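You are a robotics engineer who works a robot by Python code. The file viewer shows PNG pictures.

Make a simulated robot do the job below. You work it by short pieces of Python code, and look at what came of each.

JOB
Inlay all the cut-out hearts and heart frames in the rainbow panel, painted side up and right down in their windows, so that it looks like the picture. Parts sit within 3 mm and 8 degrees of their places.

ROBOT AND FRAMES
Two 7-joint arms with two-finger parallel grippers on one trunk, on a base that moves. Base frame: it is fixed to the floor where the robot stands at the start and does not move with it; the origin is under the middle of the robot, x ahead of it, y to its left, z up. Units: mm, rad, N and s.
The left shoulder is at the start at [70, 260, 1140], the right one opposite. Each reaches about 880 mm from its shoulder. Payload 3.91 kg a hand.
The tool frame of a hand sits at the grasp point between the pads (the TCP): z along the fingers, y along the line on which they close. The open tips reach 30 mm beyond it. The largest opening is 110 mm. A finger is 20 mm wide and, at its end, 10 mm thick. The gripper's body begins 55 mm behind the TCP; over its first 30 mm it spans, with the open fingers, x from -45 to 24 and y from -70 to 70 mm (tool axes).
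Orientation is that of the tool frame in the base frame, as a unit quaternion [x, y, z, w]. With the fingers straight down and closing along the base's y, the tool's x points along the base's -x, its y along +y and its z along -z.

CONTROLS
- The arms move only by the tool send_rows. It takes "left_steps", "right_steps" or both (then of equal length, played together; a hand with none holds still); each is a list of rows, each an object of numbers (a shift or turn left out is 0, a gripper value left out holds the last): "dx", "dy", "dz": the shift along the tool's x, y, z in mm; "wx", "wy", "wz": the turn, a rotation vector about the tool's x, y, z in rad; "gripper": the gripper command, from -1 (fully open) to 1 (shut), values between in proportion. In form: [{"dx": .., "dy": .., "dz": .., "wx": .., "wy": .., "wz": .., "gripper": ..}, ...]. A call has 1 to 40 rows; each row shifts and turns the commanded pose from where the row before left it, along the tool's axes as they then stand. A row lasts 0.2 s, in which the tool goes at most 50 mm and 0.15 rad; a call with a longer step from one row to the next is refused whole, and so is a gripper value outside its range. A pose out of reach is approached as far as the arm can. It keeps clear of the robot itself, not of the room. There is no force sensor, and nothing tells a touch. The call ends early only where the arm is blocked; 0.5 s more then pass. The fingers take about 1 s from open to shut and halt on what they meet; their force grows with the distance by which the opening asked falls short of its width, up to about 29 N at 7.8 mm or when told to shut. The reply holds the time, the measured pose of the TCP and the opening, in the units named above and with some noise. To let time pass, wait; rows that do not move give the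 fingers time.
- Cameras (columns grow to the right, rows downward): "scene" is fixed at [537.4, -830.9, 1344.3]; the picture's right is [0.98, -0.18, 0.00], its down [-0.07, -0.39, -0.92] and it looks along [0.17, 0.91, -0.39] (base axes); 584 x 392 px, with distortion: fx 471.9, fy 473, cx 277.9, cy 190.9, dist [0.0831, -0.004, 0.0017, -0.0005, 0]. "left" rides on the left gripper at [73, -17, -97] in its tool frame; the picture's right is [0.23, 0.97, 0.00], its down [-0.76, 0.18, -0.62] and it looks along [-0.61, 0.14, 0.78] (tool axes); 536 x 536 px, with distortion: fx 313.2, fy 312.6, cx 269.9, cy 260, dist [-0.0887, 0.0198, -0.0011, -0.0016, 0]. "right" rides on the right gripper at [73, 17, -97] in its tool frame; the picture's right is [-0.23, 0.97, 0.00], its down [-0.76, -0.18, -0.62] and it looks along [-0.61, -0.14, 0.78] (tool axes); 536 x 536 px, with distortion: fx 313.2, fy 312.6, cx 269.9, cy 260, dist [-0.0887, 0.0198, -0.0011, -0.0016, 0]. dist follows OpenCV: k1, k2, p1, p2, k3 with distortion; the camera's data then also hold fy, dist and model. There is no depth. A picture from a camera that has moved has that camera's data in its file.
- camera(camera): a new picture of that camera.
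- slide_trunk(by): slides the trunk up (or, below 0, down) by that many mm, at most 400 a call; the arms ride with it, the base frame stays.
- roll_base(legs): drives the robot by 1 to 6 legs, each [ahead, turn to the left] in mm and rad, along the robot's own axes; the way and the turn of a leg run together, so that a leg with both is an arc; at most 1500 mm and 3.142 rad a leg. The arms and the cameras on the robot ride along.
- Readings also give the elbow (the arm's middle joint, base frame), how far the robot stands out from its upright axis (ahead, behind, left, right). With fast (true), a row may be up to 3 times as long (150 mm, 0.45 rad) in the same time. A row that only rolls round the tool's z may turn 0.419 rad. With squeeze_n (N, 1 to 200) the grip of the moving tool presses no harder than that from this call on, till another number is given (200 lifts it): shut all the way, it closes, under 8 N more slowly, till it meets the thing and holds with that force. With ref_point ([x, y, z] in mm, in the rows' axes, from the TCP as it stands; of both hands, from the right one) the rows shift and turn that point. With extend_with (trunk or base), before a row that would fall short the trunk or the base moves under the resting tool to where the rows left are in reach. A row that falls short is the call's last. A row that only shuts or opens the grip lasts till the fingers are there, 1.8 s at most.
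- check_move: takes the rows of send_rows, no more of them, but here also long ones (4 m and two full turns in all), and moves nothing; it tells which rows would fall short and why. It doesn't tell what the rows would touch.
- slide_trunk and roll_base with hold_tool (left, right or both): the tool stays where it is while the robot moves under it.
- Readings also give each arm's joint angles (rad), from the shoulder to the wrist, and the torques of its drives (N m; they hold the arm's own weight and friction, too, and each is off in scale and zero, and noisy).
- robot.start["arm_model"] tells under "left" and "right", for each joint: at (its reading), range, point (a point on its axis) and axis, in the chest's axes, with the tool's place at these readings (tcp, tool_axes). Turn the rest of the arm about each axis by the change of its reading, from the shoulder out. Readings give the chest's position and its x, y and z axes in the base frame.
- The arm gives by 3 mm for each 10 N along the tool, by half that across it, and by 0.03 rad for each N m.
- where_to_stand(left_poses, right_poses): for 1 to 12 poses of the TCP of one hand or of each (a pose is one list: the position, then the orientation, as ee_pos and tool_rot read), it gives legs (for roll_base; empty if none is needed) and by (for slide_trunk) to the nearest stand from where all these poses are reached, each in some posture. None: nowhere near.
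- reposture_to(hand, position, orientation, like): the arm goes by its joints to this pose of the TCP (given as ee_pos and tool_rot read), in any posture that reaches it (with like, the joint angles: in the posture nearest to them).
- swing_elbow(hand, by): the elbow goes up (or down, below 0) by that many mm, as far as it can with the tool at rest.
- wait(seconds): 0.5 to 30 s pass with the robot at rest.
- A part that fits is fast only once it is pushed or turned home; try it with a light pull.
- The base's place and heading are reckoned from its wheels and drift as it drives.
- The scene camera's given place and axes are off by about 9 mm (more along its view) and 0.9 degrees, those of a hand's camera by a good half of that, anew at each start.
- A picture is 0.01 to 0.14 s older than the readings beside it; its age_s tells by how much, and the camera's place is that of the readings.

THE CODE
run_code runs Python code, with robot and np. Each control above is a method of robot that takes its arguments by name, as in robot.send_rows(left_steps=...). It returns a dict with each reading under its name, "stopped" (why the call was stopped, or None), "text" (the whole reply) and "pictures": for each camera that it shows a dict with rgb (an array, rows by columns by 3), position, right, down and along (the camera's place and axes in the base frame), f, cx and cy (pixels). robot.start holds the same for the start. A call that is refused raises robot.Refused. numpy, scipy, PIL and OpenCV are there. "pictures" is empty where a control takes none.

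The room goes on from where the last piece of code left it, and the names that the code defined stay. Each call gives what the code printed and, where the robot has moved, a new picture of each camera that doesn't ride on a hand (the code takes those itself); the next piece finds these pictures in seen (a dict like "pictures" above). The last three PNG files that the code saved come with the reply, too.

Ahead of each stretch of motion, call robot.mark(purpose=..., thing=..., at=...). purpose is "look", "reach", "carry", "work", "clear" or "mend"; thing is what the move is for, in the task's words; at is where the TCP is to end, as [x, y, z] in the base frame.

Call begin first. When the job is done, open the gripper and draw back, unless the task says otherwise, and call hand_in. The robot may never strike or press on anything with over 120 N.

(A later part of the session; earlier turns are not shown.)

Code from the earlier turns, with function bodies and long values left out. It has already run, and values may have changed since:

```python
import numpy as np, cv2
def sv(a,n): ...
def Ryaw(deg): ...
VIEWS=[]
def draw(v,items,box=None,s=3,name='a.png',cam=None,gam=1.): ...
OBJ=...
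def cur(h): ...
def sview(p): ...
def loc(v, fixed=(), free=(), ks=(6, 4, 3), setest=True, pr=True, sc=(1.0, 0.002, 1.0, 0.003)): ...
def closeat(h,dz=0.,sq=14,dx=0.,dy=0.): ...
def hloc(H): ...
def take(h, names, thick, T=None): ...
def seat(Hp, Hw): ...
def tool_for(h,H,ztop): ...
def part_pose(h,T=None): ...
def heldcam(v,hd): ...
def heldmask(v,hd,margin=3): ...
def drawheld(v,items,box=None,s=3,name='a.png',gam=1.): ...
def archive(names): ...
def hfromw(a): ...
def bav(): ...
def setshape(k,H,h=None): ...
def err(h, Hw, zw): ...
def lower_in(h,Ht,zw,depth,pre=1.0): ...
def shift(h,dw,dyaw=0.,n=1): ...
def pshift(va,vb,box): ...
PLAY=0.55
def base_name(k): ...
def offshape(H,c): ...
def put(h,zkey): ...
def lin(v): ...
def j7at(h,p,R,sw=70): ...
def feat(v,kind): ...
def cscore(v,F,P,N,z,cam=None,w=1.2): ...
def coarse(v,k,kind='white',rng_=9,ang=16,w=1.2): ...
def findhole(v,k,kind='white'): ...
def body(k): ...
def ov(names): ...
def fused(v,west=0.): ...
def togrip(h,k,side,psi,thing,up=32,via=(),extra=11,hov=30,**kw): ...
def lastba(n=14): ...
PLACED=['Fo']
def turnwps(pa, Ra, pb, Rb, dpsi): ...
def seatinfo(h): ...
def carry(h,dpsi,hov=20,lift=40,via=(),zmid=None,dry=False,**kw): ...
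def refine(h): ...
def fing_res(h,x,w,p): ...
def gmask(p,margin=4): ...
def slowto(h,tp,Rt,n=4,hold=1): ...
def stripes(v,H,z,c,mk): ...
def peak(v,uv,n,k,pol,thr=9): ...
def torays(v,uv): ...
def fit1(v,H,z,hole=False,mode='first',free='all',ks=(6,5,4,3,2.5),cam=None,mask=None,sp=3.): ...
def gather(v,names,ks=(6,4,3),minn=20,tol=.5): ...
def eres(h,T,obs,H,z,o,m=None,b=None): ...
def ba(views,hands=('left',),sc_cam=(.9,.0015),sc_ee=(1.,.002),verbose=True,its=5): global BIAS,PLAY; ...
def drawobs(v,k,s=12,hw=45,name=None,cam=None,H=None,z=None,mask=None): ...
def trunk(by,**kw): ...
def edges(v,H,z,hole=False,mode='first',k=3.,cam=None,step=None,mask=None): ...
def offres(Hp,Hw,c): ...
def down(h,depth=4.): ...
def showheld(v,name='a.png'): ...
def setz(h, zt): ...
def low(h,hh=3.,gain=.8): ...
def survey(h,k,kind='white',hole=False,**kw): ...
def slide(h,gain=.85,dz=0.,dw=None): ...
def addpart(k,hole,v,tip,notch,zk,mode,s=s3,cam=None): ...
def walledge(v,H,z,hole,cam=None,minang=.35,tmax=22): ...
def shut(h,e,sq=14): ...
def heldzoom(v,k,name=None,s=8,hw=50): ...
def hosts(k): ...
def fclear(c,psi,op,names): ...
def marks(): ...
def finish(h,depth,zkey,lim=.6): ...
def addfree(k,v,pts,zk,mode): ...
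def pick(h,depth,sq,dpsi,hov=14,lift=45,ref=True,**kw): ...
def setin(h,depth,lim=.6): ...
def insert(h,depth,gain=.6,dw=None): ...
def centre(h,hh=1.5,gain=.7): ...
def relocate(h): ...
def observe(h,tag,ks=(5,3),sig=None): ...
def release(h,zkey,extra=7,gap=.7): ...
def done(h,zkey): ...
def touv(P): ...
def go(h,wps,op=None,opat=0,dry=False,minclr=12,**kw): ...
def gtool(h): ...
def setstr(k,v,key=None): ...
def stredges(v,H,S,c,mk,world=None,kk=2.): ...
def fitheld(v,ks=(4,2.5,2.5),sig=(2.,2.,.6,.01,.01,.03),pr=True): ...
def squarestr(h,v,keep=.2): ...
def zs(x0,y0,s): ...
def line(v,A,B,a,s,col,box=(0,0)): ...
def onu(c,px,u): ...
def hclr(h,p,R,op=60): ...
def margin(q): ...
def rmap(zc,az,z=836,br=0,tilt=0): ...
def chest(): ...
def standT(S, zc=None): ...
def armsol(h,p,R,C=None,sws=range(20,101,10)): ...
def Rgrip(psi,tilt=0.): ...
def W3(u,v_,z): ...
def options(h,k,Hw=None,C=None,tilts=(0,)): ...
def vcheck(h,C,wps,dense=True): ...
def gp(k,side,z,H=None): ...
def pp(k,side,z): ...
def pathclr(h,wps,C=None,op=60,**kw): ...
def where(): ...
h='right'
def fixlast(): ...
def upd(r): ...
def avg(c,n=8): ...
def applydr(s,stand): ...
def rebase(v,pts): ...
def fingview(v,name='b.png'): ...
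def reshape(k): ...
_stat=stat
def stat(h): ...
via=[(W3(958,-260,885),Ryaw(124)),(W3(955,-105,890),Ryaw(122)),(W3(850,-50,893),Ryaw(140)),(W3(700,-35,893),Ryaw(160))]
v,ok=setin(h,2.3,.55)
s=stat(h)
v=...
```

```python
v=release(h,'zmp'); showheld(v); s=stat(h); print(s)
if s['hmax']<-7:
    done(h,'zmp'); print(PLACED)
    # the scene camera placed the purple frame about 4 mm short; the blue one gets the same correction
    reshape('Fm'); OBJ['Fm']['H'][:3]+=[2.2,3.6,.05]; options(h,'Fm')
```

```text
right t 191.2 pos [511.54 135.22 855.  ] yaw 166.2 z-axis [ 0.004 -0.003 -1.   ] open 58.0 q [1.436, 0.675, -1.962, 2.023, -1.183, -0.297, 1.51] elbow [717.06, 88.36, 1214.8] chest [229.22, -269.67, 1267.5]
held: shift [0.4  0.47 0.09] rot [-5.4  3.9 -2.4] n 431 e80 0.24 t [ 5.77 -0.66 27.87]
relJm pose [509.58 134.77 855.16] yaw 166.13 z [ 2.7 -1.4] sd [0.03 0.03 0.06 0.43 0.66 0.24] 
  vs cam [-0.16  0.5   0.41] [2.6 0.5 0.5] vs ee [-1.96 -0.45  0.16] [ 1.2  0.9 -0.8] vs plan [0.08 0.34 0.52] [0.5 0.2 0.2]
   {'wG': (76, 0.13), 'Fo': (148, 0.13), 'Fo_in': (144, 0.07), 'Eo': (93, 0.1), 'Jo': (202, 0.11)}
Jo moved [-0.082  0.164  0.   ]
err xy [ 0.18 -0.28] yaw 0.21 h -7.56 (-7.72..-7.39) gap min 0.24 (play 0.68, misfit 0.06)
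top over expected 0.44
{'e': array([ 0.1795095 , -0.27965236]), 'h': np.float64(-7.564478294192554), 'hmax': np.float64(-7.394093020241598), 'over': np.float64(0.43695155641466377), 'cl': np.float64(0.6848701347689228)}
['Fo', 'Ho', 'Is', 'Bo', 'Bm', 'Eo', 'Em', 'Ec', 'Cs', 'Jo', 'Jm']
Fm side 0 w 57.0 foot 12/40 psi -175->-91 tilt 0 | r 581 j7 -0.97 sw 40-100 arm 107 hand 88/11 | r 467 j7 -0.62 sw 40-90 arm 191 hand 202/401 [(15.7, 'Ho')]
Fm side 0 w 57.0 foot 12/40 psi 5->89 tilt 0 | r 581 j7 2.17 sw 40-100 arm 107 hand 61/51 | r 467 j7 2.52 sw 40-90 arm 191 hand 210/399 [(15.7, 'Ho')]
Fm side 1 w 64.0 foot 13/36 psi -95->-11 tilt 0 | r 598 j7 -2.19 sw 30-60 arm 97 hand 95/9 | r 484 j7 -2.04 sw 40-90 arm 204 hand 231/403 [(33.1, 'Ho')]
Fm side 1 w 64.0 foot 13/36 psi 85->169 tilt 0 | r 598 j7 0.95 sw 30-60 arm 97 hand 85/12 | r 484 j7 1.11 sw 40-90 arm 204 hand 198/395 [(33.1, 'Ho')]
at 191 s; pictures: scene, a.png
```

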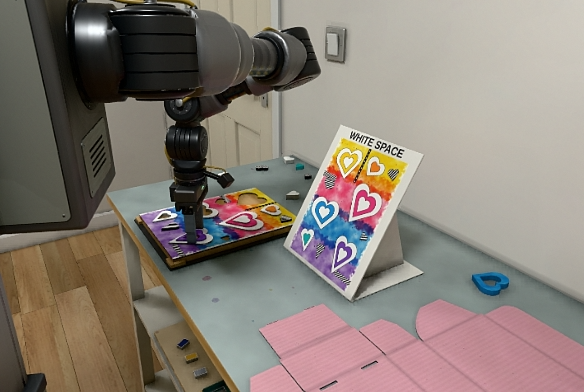

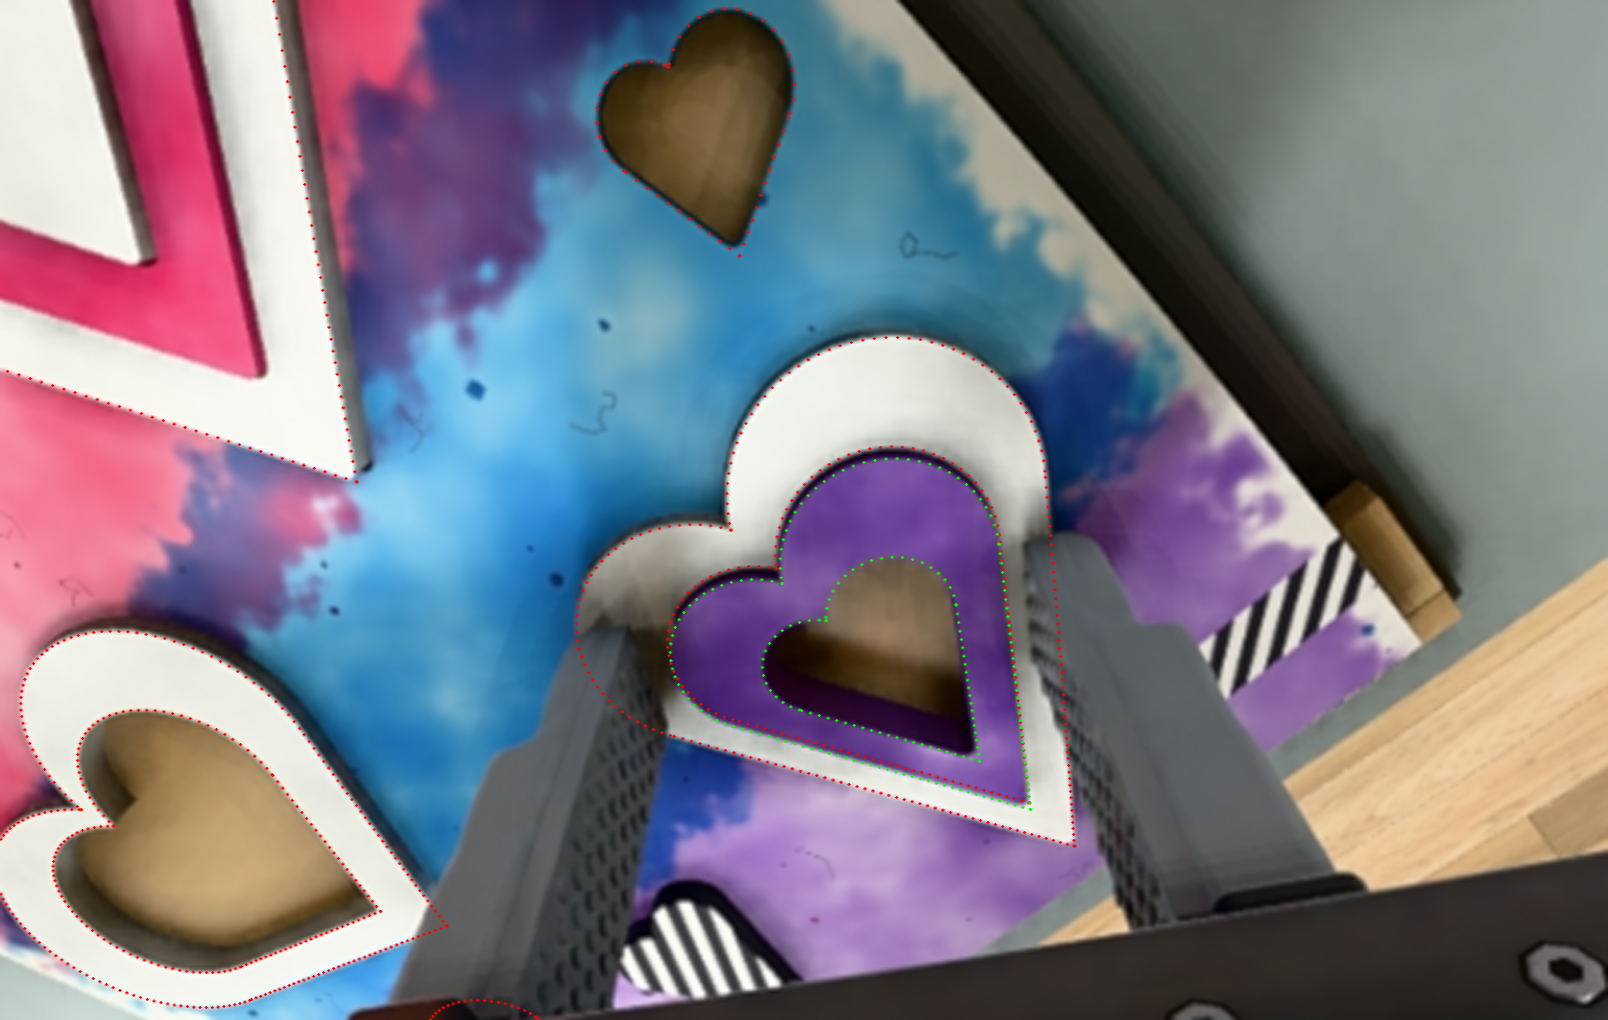

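```python
p0,R0_=cur(h); e_=[(gp('Fm',0,885),Ryaw(5)),(gp('Fm',0,871),Ryaw(5))]
VR=[(W3(615,-280,895),Ryaw(115)),(W3(675,-490,900),Ryaw(65)),(W3(790,-525,897),Ryaw(38))]
w=[(p0+[0,0,26],R0_)]+VR+e_; pathclr(h,[cur(h)]+w,op=68)
if go(h,w,op=68,dry=True,blend=18,vend=9,minclr=22):
    v=togrip(h,'Fm',0,5,'blue heart frame',up=26,hov=30,via=VR)
    draw(v,ov(body('Fm')),box=(0,0,536,360))
```

```text
rows 23 hand [30. 51.] arm [217, 206, 190, 185, 194, -1, -1, -1, -1, -1, 159, 125]
clearance stand 28 wall 51
25 every row is in reach
clearance stand 28 wall 51
right t 196.7 pos [1066.24 -126.63  870.5 ] yaw 5.0 z-axis [ 0.002  0.002 -1.   ] open 68.1 q [1.496, 1.627, -2.215, 0.967, -0.946, 0.387, 2.477] elbow [873.07, -224.57, 1247.3] chest [228.25, -268.73, 1265.5]
at 197 s; pictures: scene, a.png
```

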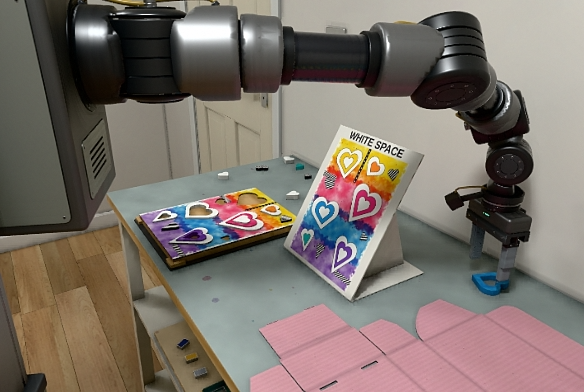

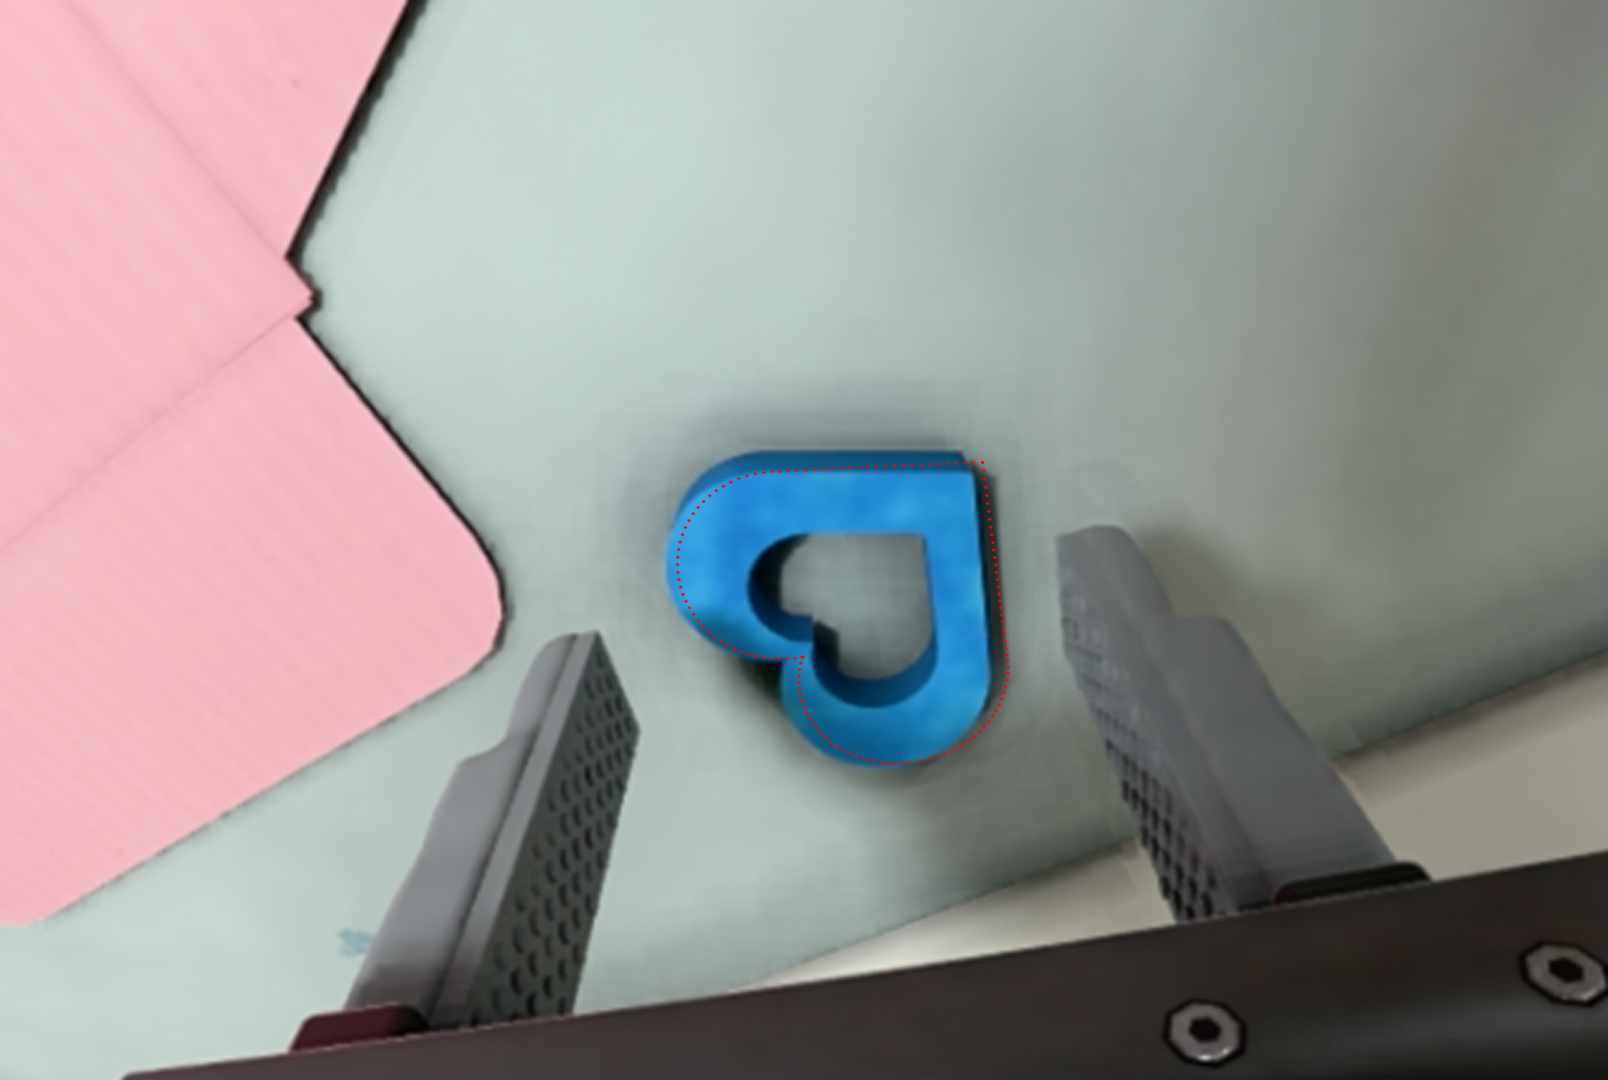

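```python
survey(h,'Fm','sat',hole=True,rng_=6,ang=8); print(OBJ['Fm_in']['H'].round(2),offshape(OBJ['Fc']['H'],-PLAY).round(2))
v=VIEWS[-1]; a=drawobs(v,'Fm',s=7,hw=65); b=drawobs(v,'Fm_in',s=7,hw=65); sv(np.hstack([a,b]),'a.png')
```

```text
coarse Fm 59.9 [-0.14 -3.08 -0.03]
Fm fit [1080.85 -128.83   -0.97   20.5    18.66   16.67   38.77   -6.68] 0.25 180 | expected [20.59 18.61 16.76 38.87 -6.48]
hole 59.9 0.6 [1079.49 -126.19   -0.96   12.35   11.16    9.55   23.17   -3.45] 0.1 105
stand 2 [-0.04  0.08  0.01] BA cost 1755.7 bias [ 0.05  0.12  0.02 -0.14] play 0.659 {'zc': 813.82, 'zf': 807.88, 'zm': 810.95, 'zmp': 826.88, 'zo': 823.83, 'zp': 819.81, 'zs': 809.94} [array([ 2.01,  3.25, -9.91,  2.98, -0.86, -7.94]), array([-0.8 , -4.1 , -0.1 ,  0.02, -1.76, -2.8 ])]
['Fm', 'Fm_in'] [1080.99 -128.81   -0.97   20.56   18.6    16.76   38.9    -6.51] dx [0.6  0.04 0.2 ]
[1079.7  -126.09   -0.96   12.4    11.22    9.55   23.25   -3.51] [823.87 647.91   0.7   12.35  11.17   9.55  23.34  -3.53]
at 197 s; pictures: a.png
```

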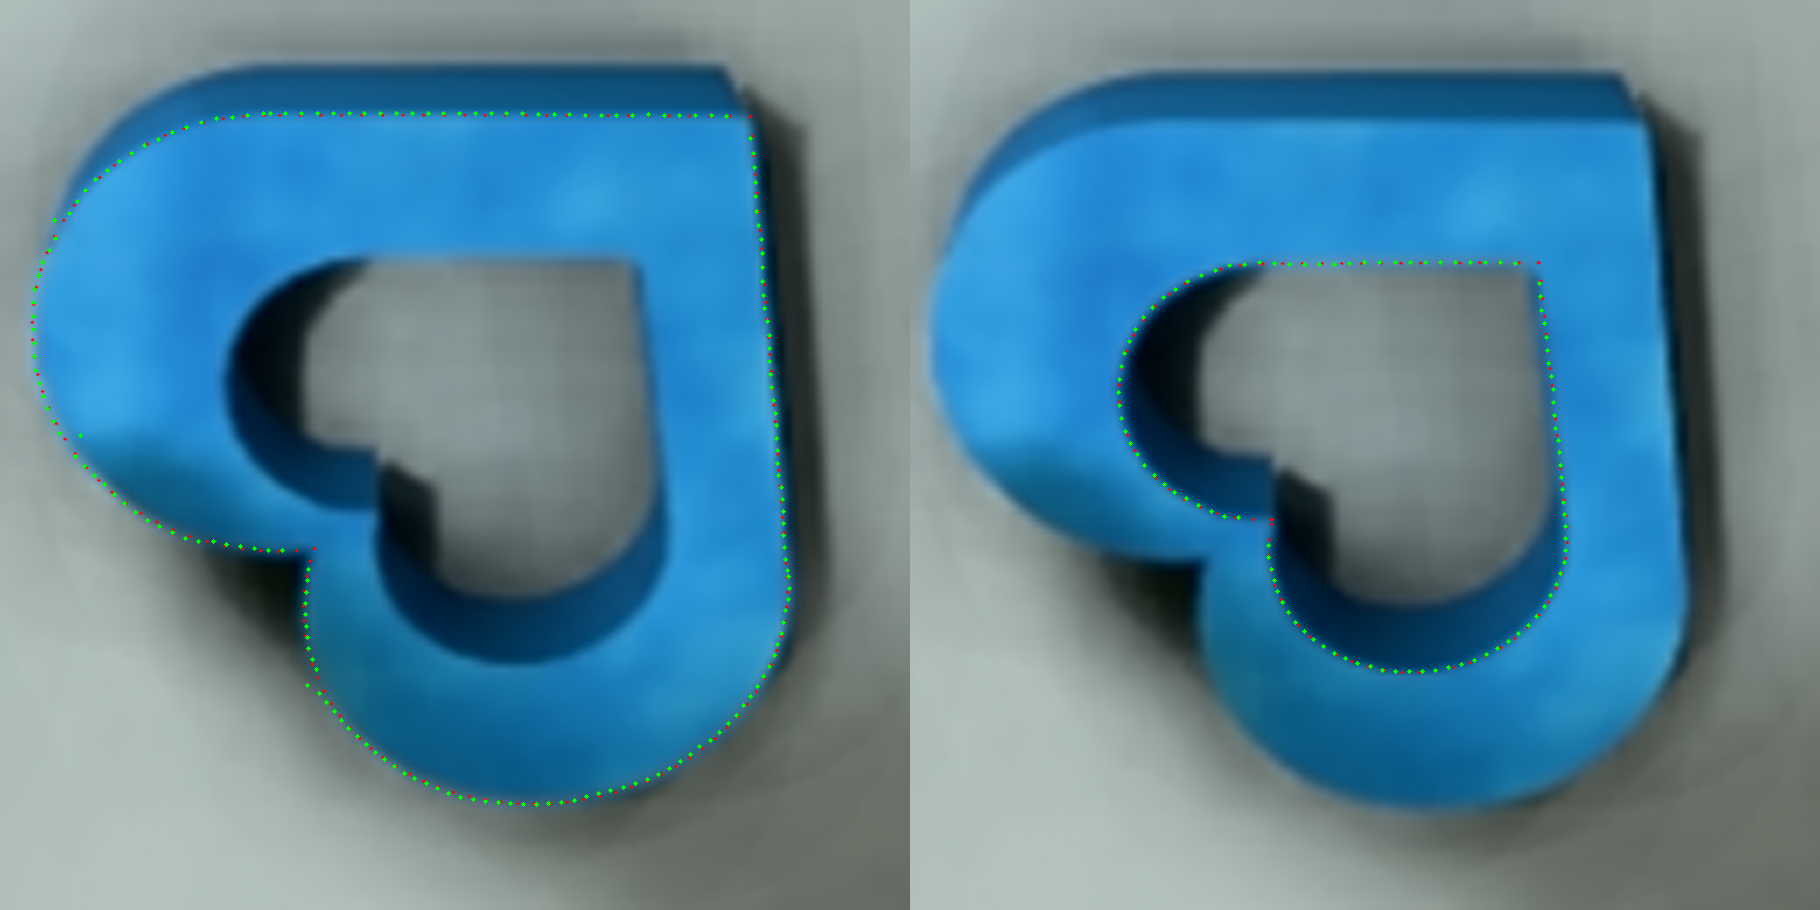

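```python
via=[(W3(790,-528,890),Ryaw(18)),(W3(660,-500,893),Ryaw(32)),(W3(605,-290,893),Ryaw(55))]
v,ok=pick(h,5.6,16,34,hov=14,lift=38,via=via); print(ok,stat(h),gtool(h))
```

```text
clearance stand 61 wall 49
right t 198.1 pos [1068.91 -129.05  834.1 ] yaw 2.5 z-axis [ 0.  0. -1.] open 68.1 q [1.354, 1.545, -2.368, 0.941, -0.653, 0.52, 2.714] elbow [869.9, -202.15, 1239.8] chest [228.43, -268.46, 1265.5]
atFm pose [1068.64 -129.18  834.51] yaw 2.42 z [-3. -1.] sd [0.71 0.71 0.09 1.44 1.25 1.66] 
  vs cam [ 0.27  0.13 -0.02] [-1.   2.   0.3] vs ee [-0.27 -0.13  0.41] [-1.   3.  -0.7] vs plan [ 1.86 -0.8  -0.85] [-1.  3.  4.]
   {'Fm': (220, 0.18), 'Fm_in': (128, 0.12)}
grasp in tool [ 1.49  1.15 23.56] yaw -0.1
right t 199.4 pos [1068.72 -128.55  834.4 ] yaw 2.3 z-axis [ 0.  0. -1.] open 56.0 q [1.354, 1.545, -2.367, 0.941, -0.656, 0.518, 2.714] elbow [869.57, -203.03, 1236.3] chest [228.33, -268.46, 1265.5]
held: shift [ 0.12 -1.14  0.3 ] rot [-0.8 -0.2  2.2] n 385 e80 0.20 t [-12.57  -1.    23.81]
width 56.99
gripFm pose [1068.48 -128.71  834.58] yaw 2.38 z [-0.4 -0.3] sd [0.71 0.71 0.71 1.66 1.66 1.66] 
  vs cam [ 0.24  0.16 -0.18] [ 0.2 -0.2 -0.2] vs ee [-0.24 -0.16  0.18] [-0.3  0.4  0.5] vs plan [-0.17  0.47  0.08] [ 0.6 -2.6 -0.8]
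   {}
top in tool by landmarks 23.62 (0 points)
clearance stand 35 wall 48
Traceback (most recent call last):
  File "code136", line 2, in <module>
    v,ok=pick(h,5.6,16,34,hov=14,lift=38,via=via); print(ok,stat(h),gtool(h))
         ~~~~^^^^^^^^^^^^^^^^^^^^^^^^^^^^^^^^^^^^
  File "code76", line 7, in pick
    v,Ht=carry(h,dpsi,lift=lift,hov=hov,**kw)
         ~~~~~^^^^^^^^^^^^^^^^^^^^^^^^^^^^^^^
  File "code45", line 22, in carry
    go(h,wps,**{**dict(blend=18,vend=8),**kw}); st(h)
    ~~^^^^^^^^^^^^^^^^^^^^^^^^^^^^^^^^^^^^^^^^
  File "code92", line 11, in go
    if 'every row' not in t and 'extend_with' not in send: raise Exception(t)
                                                           ^^^^^^^^^^^^^^^^^^
Exception: right hand would fall short: row 15, 16, 17, 21, 22, 23, 24 (row 15: joint 2, 7 at its end (1 is at the shoulder); short by 22.0 mm and 0.035 rad; another posture of the arm reaches the last pose; with extend_with the robot looks for a place from which the rows are in reach)
at 199 s; pictures: scene
```

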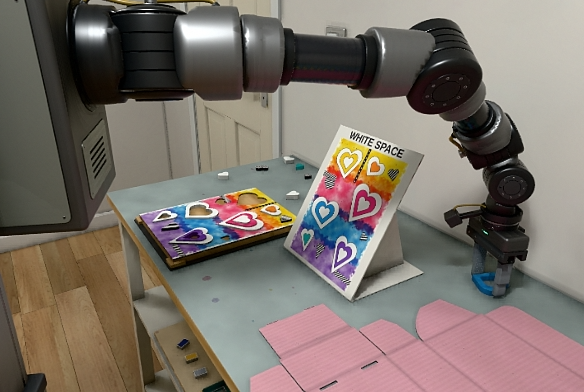

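```python
for ys in((30,60,85),(35,75,100),(40,85,115)):
    via=[(W3(790,-528,890),Ryaw(ys[0])),(W3(660,-500,893),Ryaw(ys[1])),(W3(605,-290,893),Ryaw(ys[2]))]
    carry(h,89-ys[2],hov=14,lift=38,via=via,dry=True)
```

```text
clearance stand 36 wall 48
23 every row is in reach
clearance stand 37 wall 48
25 every row is in reach
clearance stand 38 wall 48
26 every row is in reach
at 199 s; pictures: scene
```

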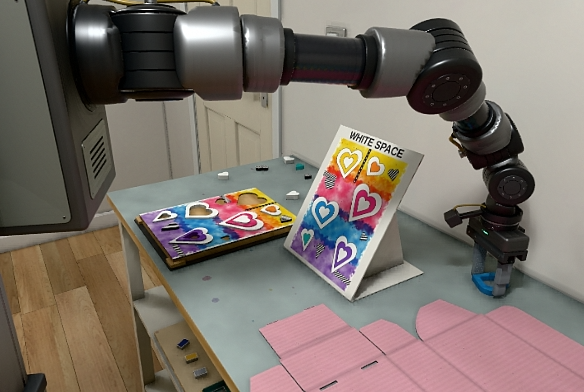

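```python
via=[(W3(790,-528,890),Ryaw(32)),(W3(660,-500,893),Ryaw(66)),(W3(605,-290,893),Ryaw(92))]
v,Ht=carry(h,-3,hov=14,lift=38,via=via); refine(h); print(stat(h),gtool(h)); showheld(v)
```

```text
clearance stand 37 wall 48
right t 205.1 pos [524.66 259.68 876.2 ] yaw 89.2 z-axis [-0.001 -0.001 -1.   ] open 56.0 q [1.47, 0.576, -1.855, 1.545, -1.229, -0.075, 2.506] elbow [689.58, 116.03, 1225.9] chest [228.71, -268.78, 1265.5]
held: shift [ 0.23  0.02 -0.02] rot [ 2.3 -0.3 -0.9] n 328 e80 0.20 t [-12.35  -0.99  23.79]
overFm pose [524.21 259.61 875.75] yaw 89.20 z [ 0.3 -0.9] sd [0.03 0.04 0.03 0.67 0.32 0.18] 
  vs cam [ 0.84  0.84 -0.15] [-0.9  0.1 -0.1] vs ee [-0.45 -0.07 -0.45] [ 0.4 -1.7 -0.5] vs plan [0.47 2.77 3.07] [ 2.3  1.3 -3.3]
   {'wA': (73, 0.21), 'wD': (39, 0.2), 'Fo': (116, 0.17), 'Fo_in': (72, 0.15), 'Ho': (158, 0.12), 'Ho_in': (84, 0.18), 'Bo': (36, 0.15), 'Eo': (148, 0.14), 'Jc': (32, 0.16)}
err xy [0.47 2.63] yaw -0.14 h 17.12 (17.03..17.21) gap min -2.02 (play 0.68, misfit 0.03)
stand 2 [ 0.03  0.04 -0.03] BA cost 1820.8 bias [ 0.05  0.12  0.03 -0.13] play 0.664 {'zc': 813.86, 'zf': 807.9, 'zm': 810.98, 'zmp': 826.88, 'zo': 823.82, 'zp': 819.8, 'zs': 809.96} [array([ 2.01,  3.25, -9.9 ,  2.95, -0.9 , -7.96]), array([-0.85, -4.1 , -0.11,  0.12, -1.47, -2.93])]
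held: shift [ 0.03  0.   -0.04] rot [ 0.9  0.3 -0.8] n 328 e80 0.20 t [-12.32  -0.99  23.75]
Fo_in [524.89 269.32   0.55  21.24  19.28  16.76  39.72  -6.64] {'wA': 0.2, 'wD': 0.13, 'Fo': 0.17, 'Fo_in': 0.14, 'Ho': 0.12, 'Ho_in': 0.16, 'Bo': 0.14, 'Eo': 0.11, 'Jc': 0.13}
err xy [0.47 2.58] yaw -0.11 h 17.19 (17.07..17.27) gap min -1.97 (play 0.69, misfit 0.07)
{'e': array([0.46612951, 2.57675225]), 'h': np.float64(17.18930828846726), 'hmax': np.float64(17.271926553690037), 'over': np.float64(2.652991620504615), 'cl': np.float64(0.6877895173038481)} (array([ 1.89,  0.05, 23.79]), np.float64(0.14332104135093005))
at 205 s; pictures: scene, a.png
```

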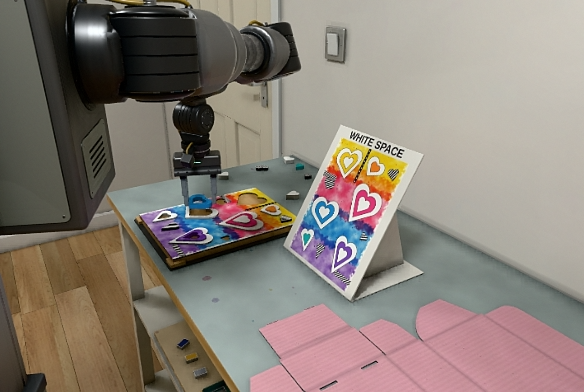

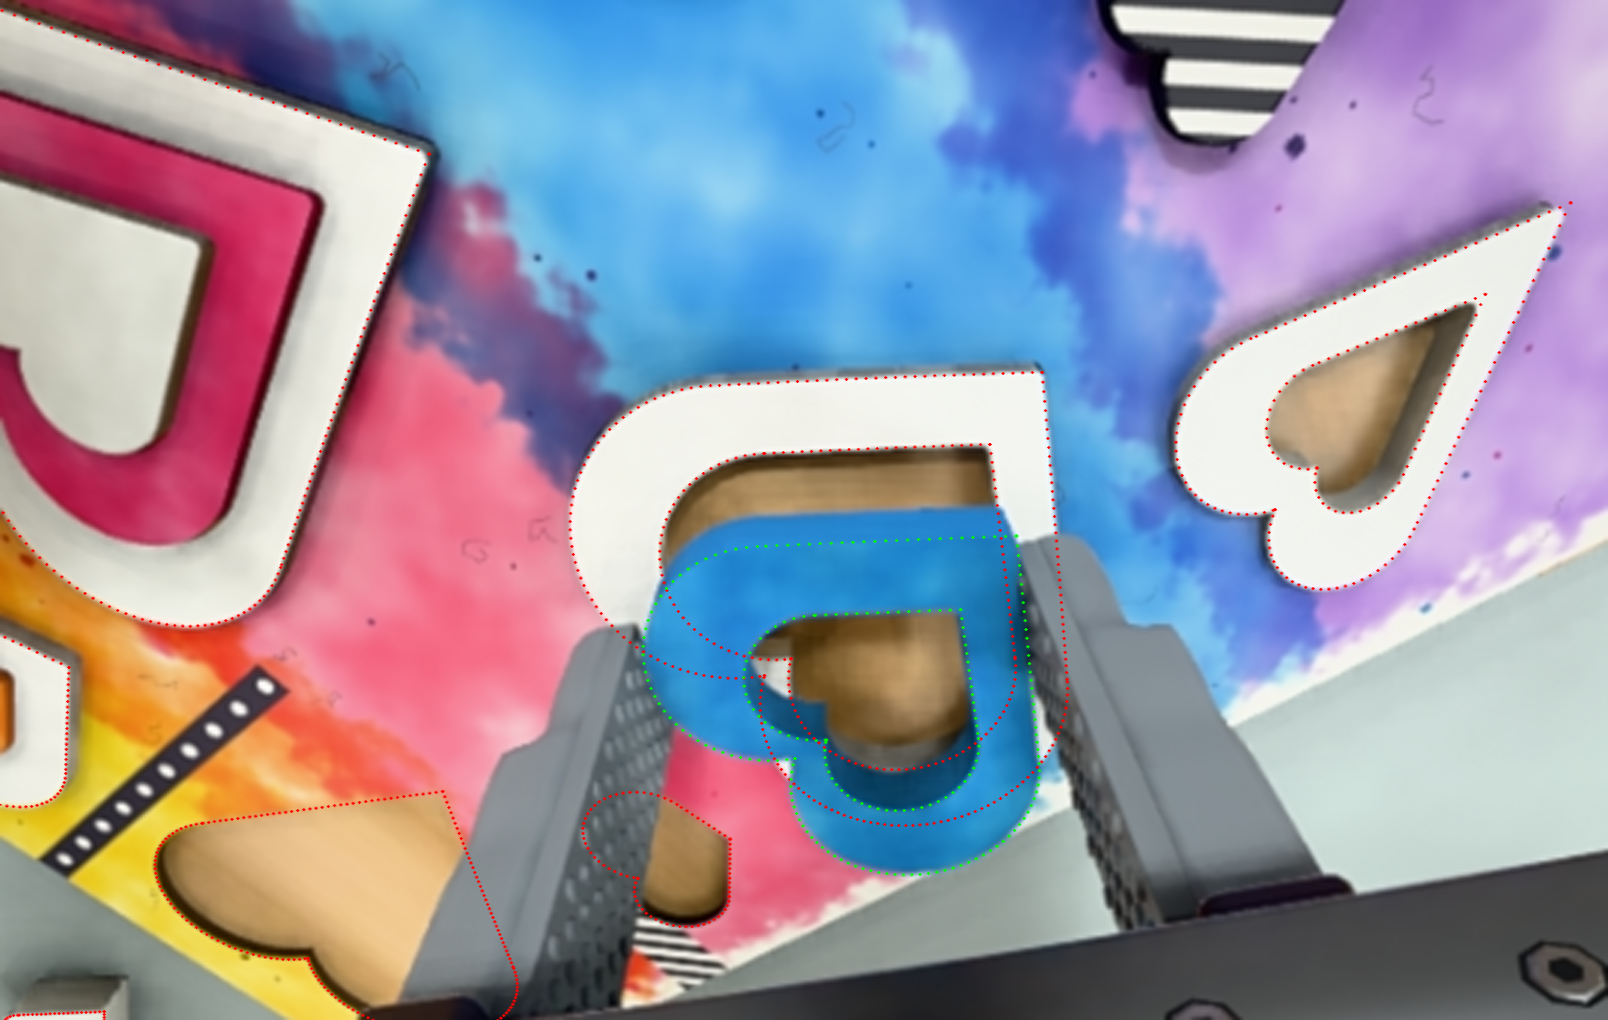

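```python
def setin(h,depth,lim=.55,g=.75):
    v,Ht=low(h,3.,g); s=stat(h); n=0
    while s['over']>lim+.2*n:
        if n==2: print('not centred'); return v,False
        v,Ht=centre(h,1.6,.7); s=stat(h); n+=1
    v,Ht=insert(h,depth,.5); s=stat(h); return v,s['hmax']<-.9
v,ok=setin(h,2.1); print(ok,stat(h)); showheld(v)
```

```text
held: shift [-0.04 -0.    0.06] rot [ 0.5  0.2 -3.3] n 338 e80 0.18 t [-12.36  -0.99  23.81]
lowFm pose [523.66 256.22 860.86] yaw 89.19 z [-0.1 -0.4] sd [0.03 0.03 0.03 0.56 0.29 0.17] 
  vs cam [0.8  2.13 0.02] [ 0.2 -0.2 -1.4] vs ee [ 0.69 -0.37 -0.94] [ 0.9 -1.4 -0.5] vs plan [-0.25 -1.5  -0.74] [ 2.2 -1.1 -1.5]
   {'wA': (73, 0.23), 'wD': (37, 0.2), 'Fo': (178, 0.14), 'Ho': (156, 0.1), 'Ho_in': (91, 0.15), 'Bo': (27, 0.12), 'Eo': (142, 0.12), 'Jc': (23, 0.17)}
err xy [-0.07 -0.74] yaw 0.08 h 2.23 (2.11..2.32) gap min -0.16 (play 0.69, misfit 0.07)
held: shift [-0.01  0.    0.01] rot [ 0.1 -0.3 -0.2] n 338 e80 0.18 t [-12.37  -0.99  23.82]
cenFm pose [522.79 256.55 860.75] yaw 89.18 z [-0.4 -0.2] sd [0.03 0.03 0.03 0.56 0.29 0.17] 
  vs cam [-0.4   1.02  0.04] [-0.2  1.  -0.2] vs ee [-1.14  1.1  -1.75] [ 1.2 -1.  -0.6] vs plan [-0.92 -0.19  0.52] [ 0.2  0.4 -0.1]
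   {'wA': (72, 0.18), 'wD': (38, 0.12), 'Fo': (180, 0.15), 'Ho': (159, 0.12), 'Ho_in': (92, 0.17), 'Bo': (25, 0.2), 'Eo': (140, 0.13), 'Jc': (23, 0.12)}
err xy [-0.95 -0.39] yaw 0.08 h 2.11 (1.98..2.21) gap min -0.26 (play 0.69, misfit 0.07)
held: shift [-0.01 -0.    0.01] rot [ 0.1 -0.2  0.1] n 340 e80 0.18 t [-12.38  -0.99  23.82]
cenFm pose [524.   257.47 860.45] yaw 89.17 z [-0.1 -1. ] sd [0.03 0.03 0.03 0.6  0.29 0.17] 
  vs cam [-0.78  0.18  0.21] [ 0.6 -2.5 -0. ] vs ee [-0.38  0.64  0.75] [ 0.3 -1.3 -0.8] vs plan [0.55 0.64 0.21] [-0.8 -0.3 -0.2]
   {'wA': (72, 0.17), 'wD': (43, 0.21), 'Fo': (150, 0.16), 'Fo_in': (38, 0.18), 'Ho': (155, 0.12), 'Ho_in': (92, 0.16), 'Bo': (25, 0.17), 'Eo': (141, 0.12), 'Jc': (23, 0.13)}
err xy [0.28 0.5 ] yaw 0.06 h 1.79 (1.67..1.88) gap min 0.11 (play 0.69, misfit 0.07)
held: shift [ 0.05 -0.08 -0.18] rot [-0.8 -6.1  1.7] n 375 e80 0.19 t [-12.32  -1.07  23.65]
inFm pose [523.93 257.51 857.97] yaw 89.13 z [2.  0.6] sd [0.03 0.03 0.03 0.58 0.31 0.18] 
  vs cam [ 0.11  0.85 -0.13] [-0.2  0.6  0.1] vs ee [-0.24  1.07  0.17] [-0.8 -0.5 -1.5] vs plan [0.07 0.3  1.41] [ 1.6 -2.1 -0.7]
   {'wA': (74, 0.24), 'wD': (31, 0.13), 'Ho': (153, 0.14), 'Ho_in': (92, 0.18), 'Bo': (23, 0.12), 'Eo': (139, 0.11), 'Jc': (22, 0.13), 'Fo': (187, 0.14)}
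Fo moved [ 0.021 -0.014 -0.001]
err xy [0.34 0.63] yaw -0.02 h -0.49 (-0.85..-0.15) gap min -0.04 (play 0.69, misfit 0.07)
False {'e': array([0.34203317, 0.62507444]), 'h': np.float64(-0.4854982826878995), 'hmax': np.float64(-0.1486946704573029), 'over': np.float64(0.7298548720115061), 'cl': np.float64(0.6877895173057329)}
at 209 s; pictures: scene, a.png
```

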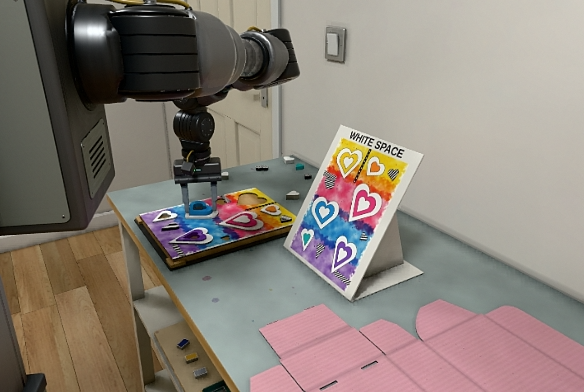

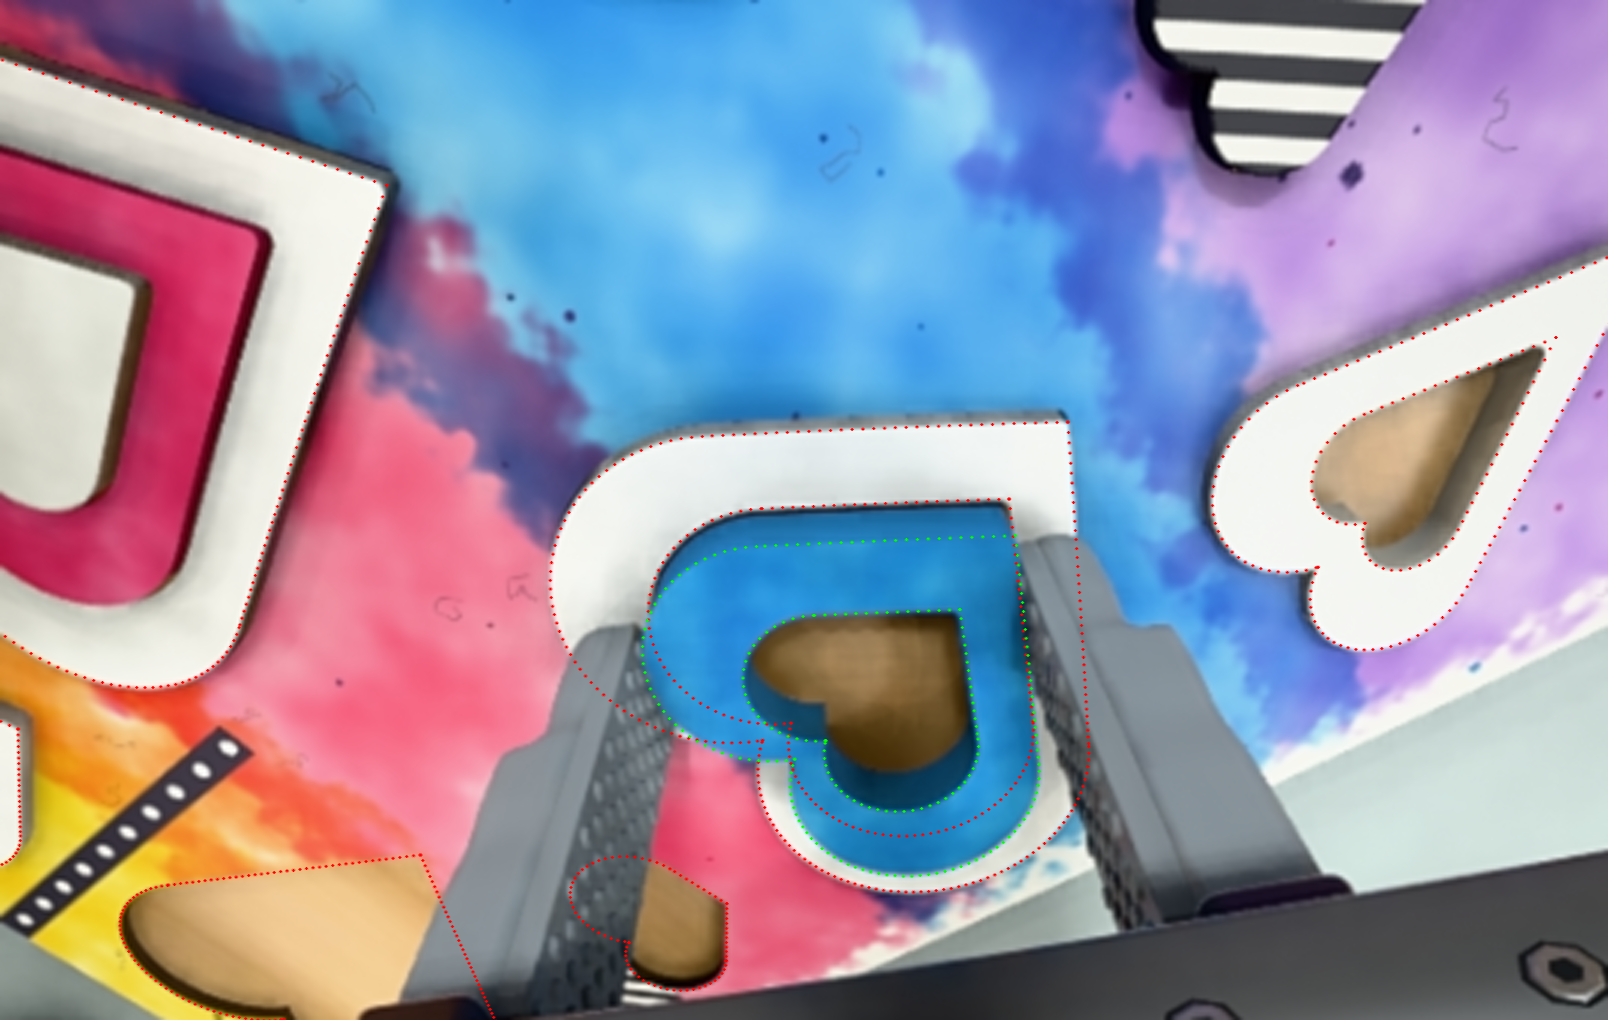

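```python
v,Ht=slide(h,1.0,0.); print(stat(h)); showheld(v)
```

```text
held: shift [ 0.03 -0.   -0.07] rot [-0.8 -2.9  1.5] n 378 e80 0.17 t [-12.29  -1.07  23.57]
slideFm pose [523.95 256.85 855.91] yaw 89.17 z [ 0.1 -0.7] sd [0.03 0.03 0.03 0.58 0.32 0.19] 
  vs cam [ 0.48 -0.16 -0.83] [0.1 0.2 1.6] vs ee [-0.1   0.8  -1.59] [ 0.7 -1.5 -0.8] vs plan [ 0.37 -0.04 -2.06] [-1.3  1.9  0.7]
   {'wA': (74, 0.24), 'wD': (27, 0.09), 'Ho': (151, 0.12), 'Ho_in': (93, 0.15), 'Eo': (140, 0.11), 'Jc': (22, 0.15), 'Fo': (191, 0.12)}
Fo moved [ 0.127  0.023 -0.002]
err xy [ 0.16 -0.11] yaw 0.03 h -2.49 (-2.87..-2.08) gap min 0.50 (play 0.69, misfit 0.07)
{'e': array([ 0.1602534 , -0.10545153]), 'h': np.float64(-2.487428380406527), 'hmax': np.float64(-2.081045525978084), 'over': np.float64(0.1901384798110919), 'cl': np.float64(0.6877895173055699)}
at 210 s; pictures: scene, a.png
```

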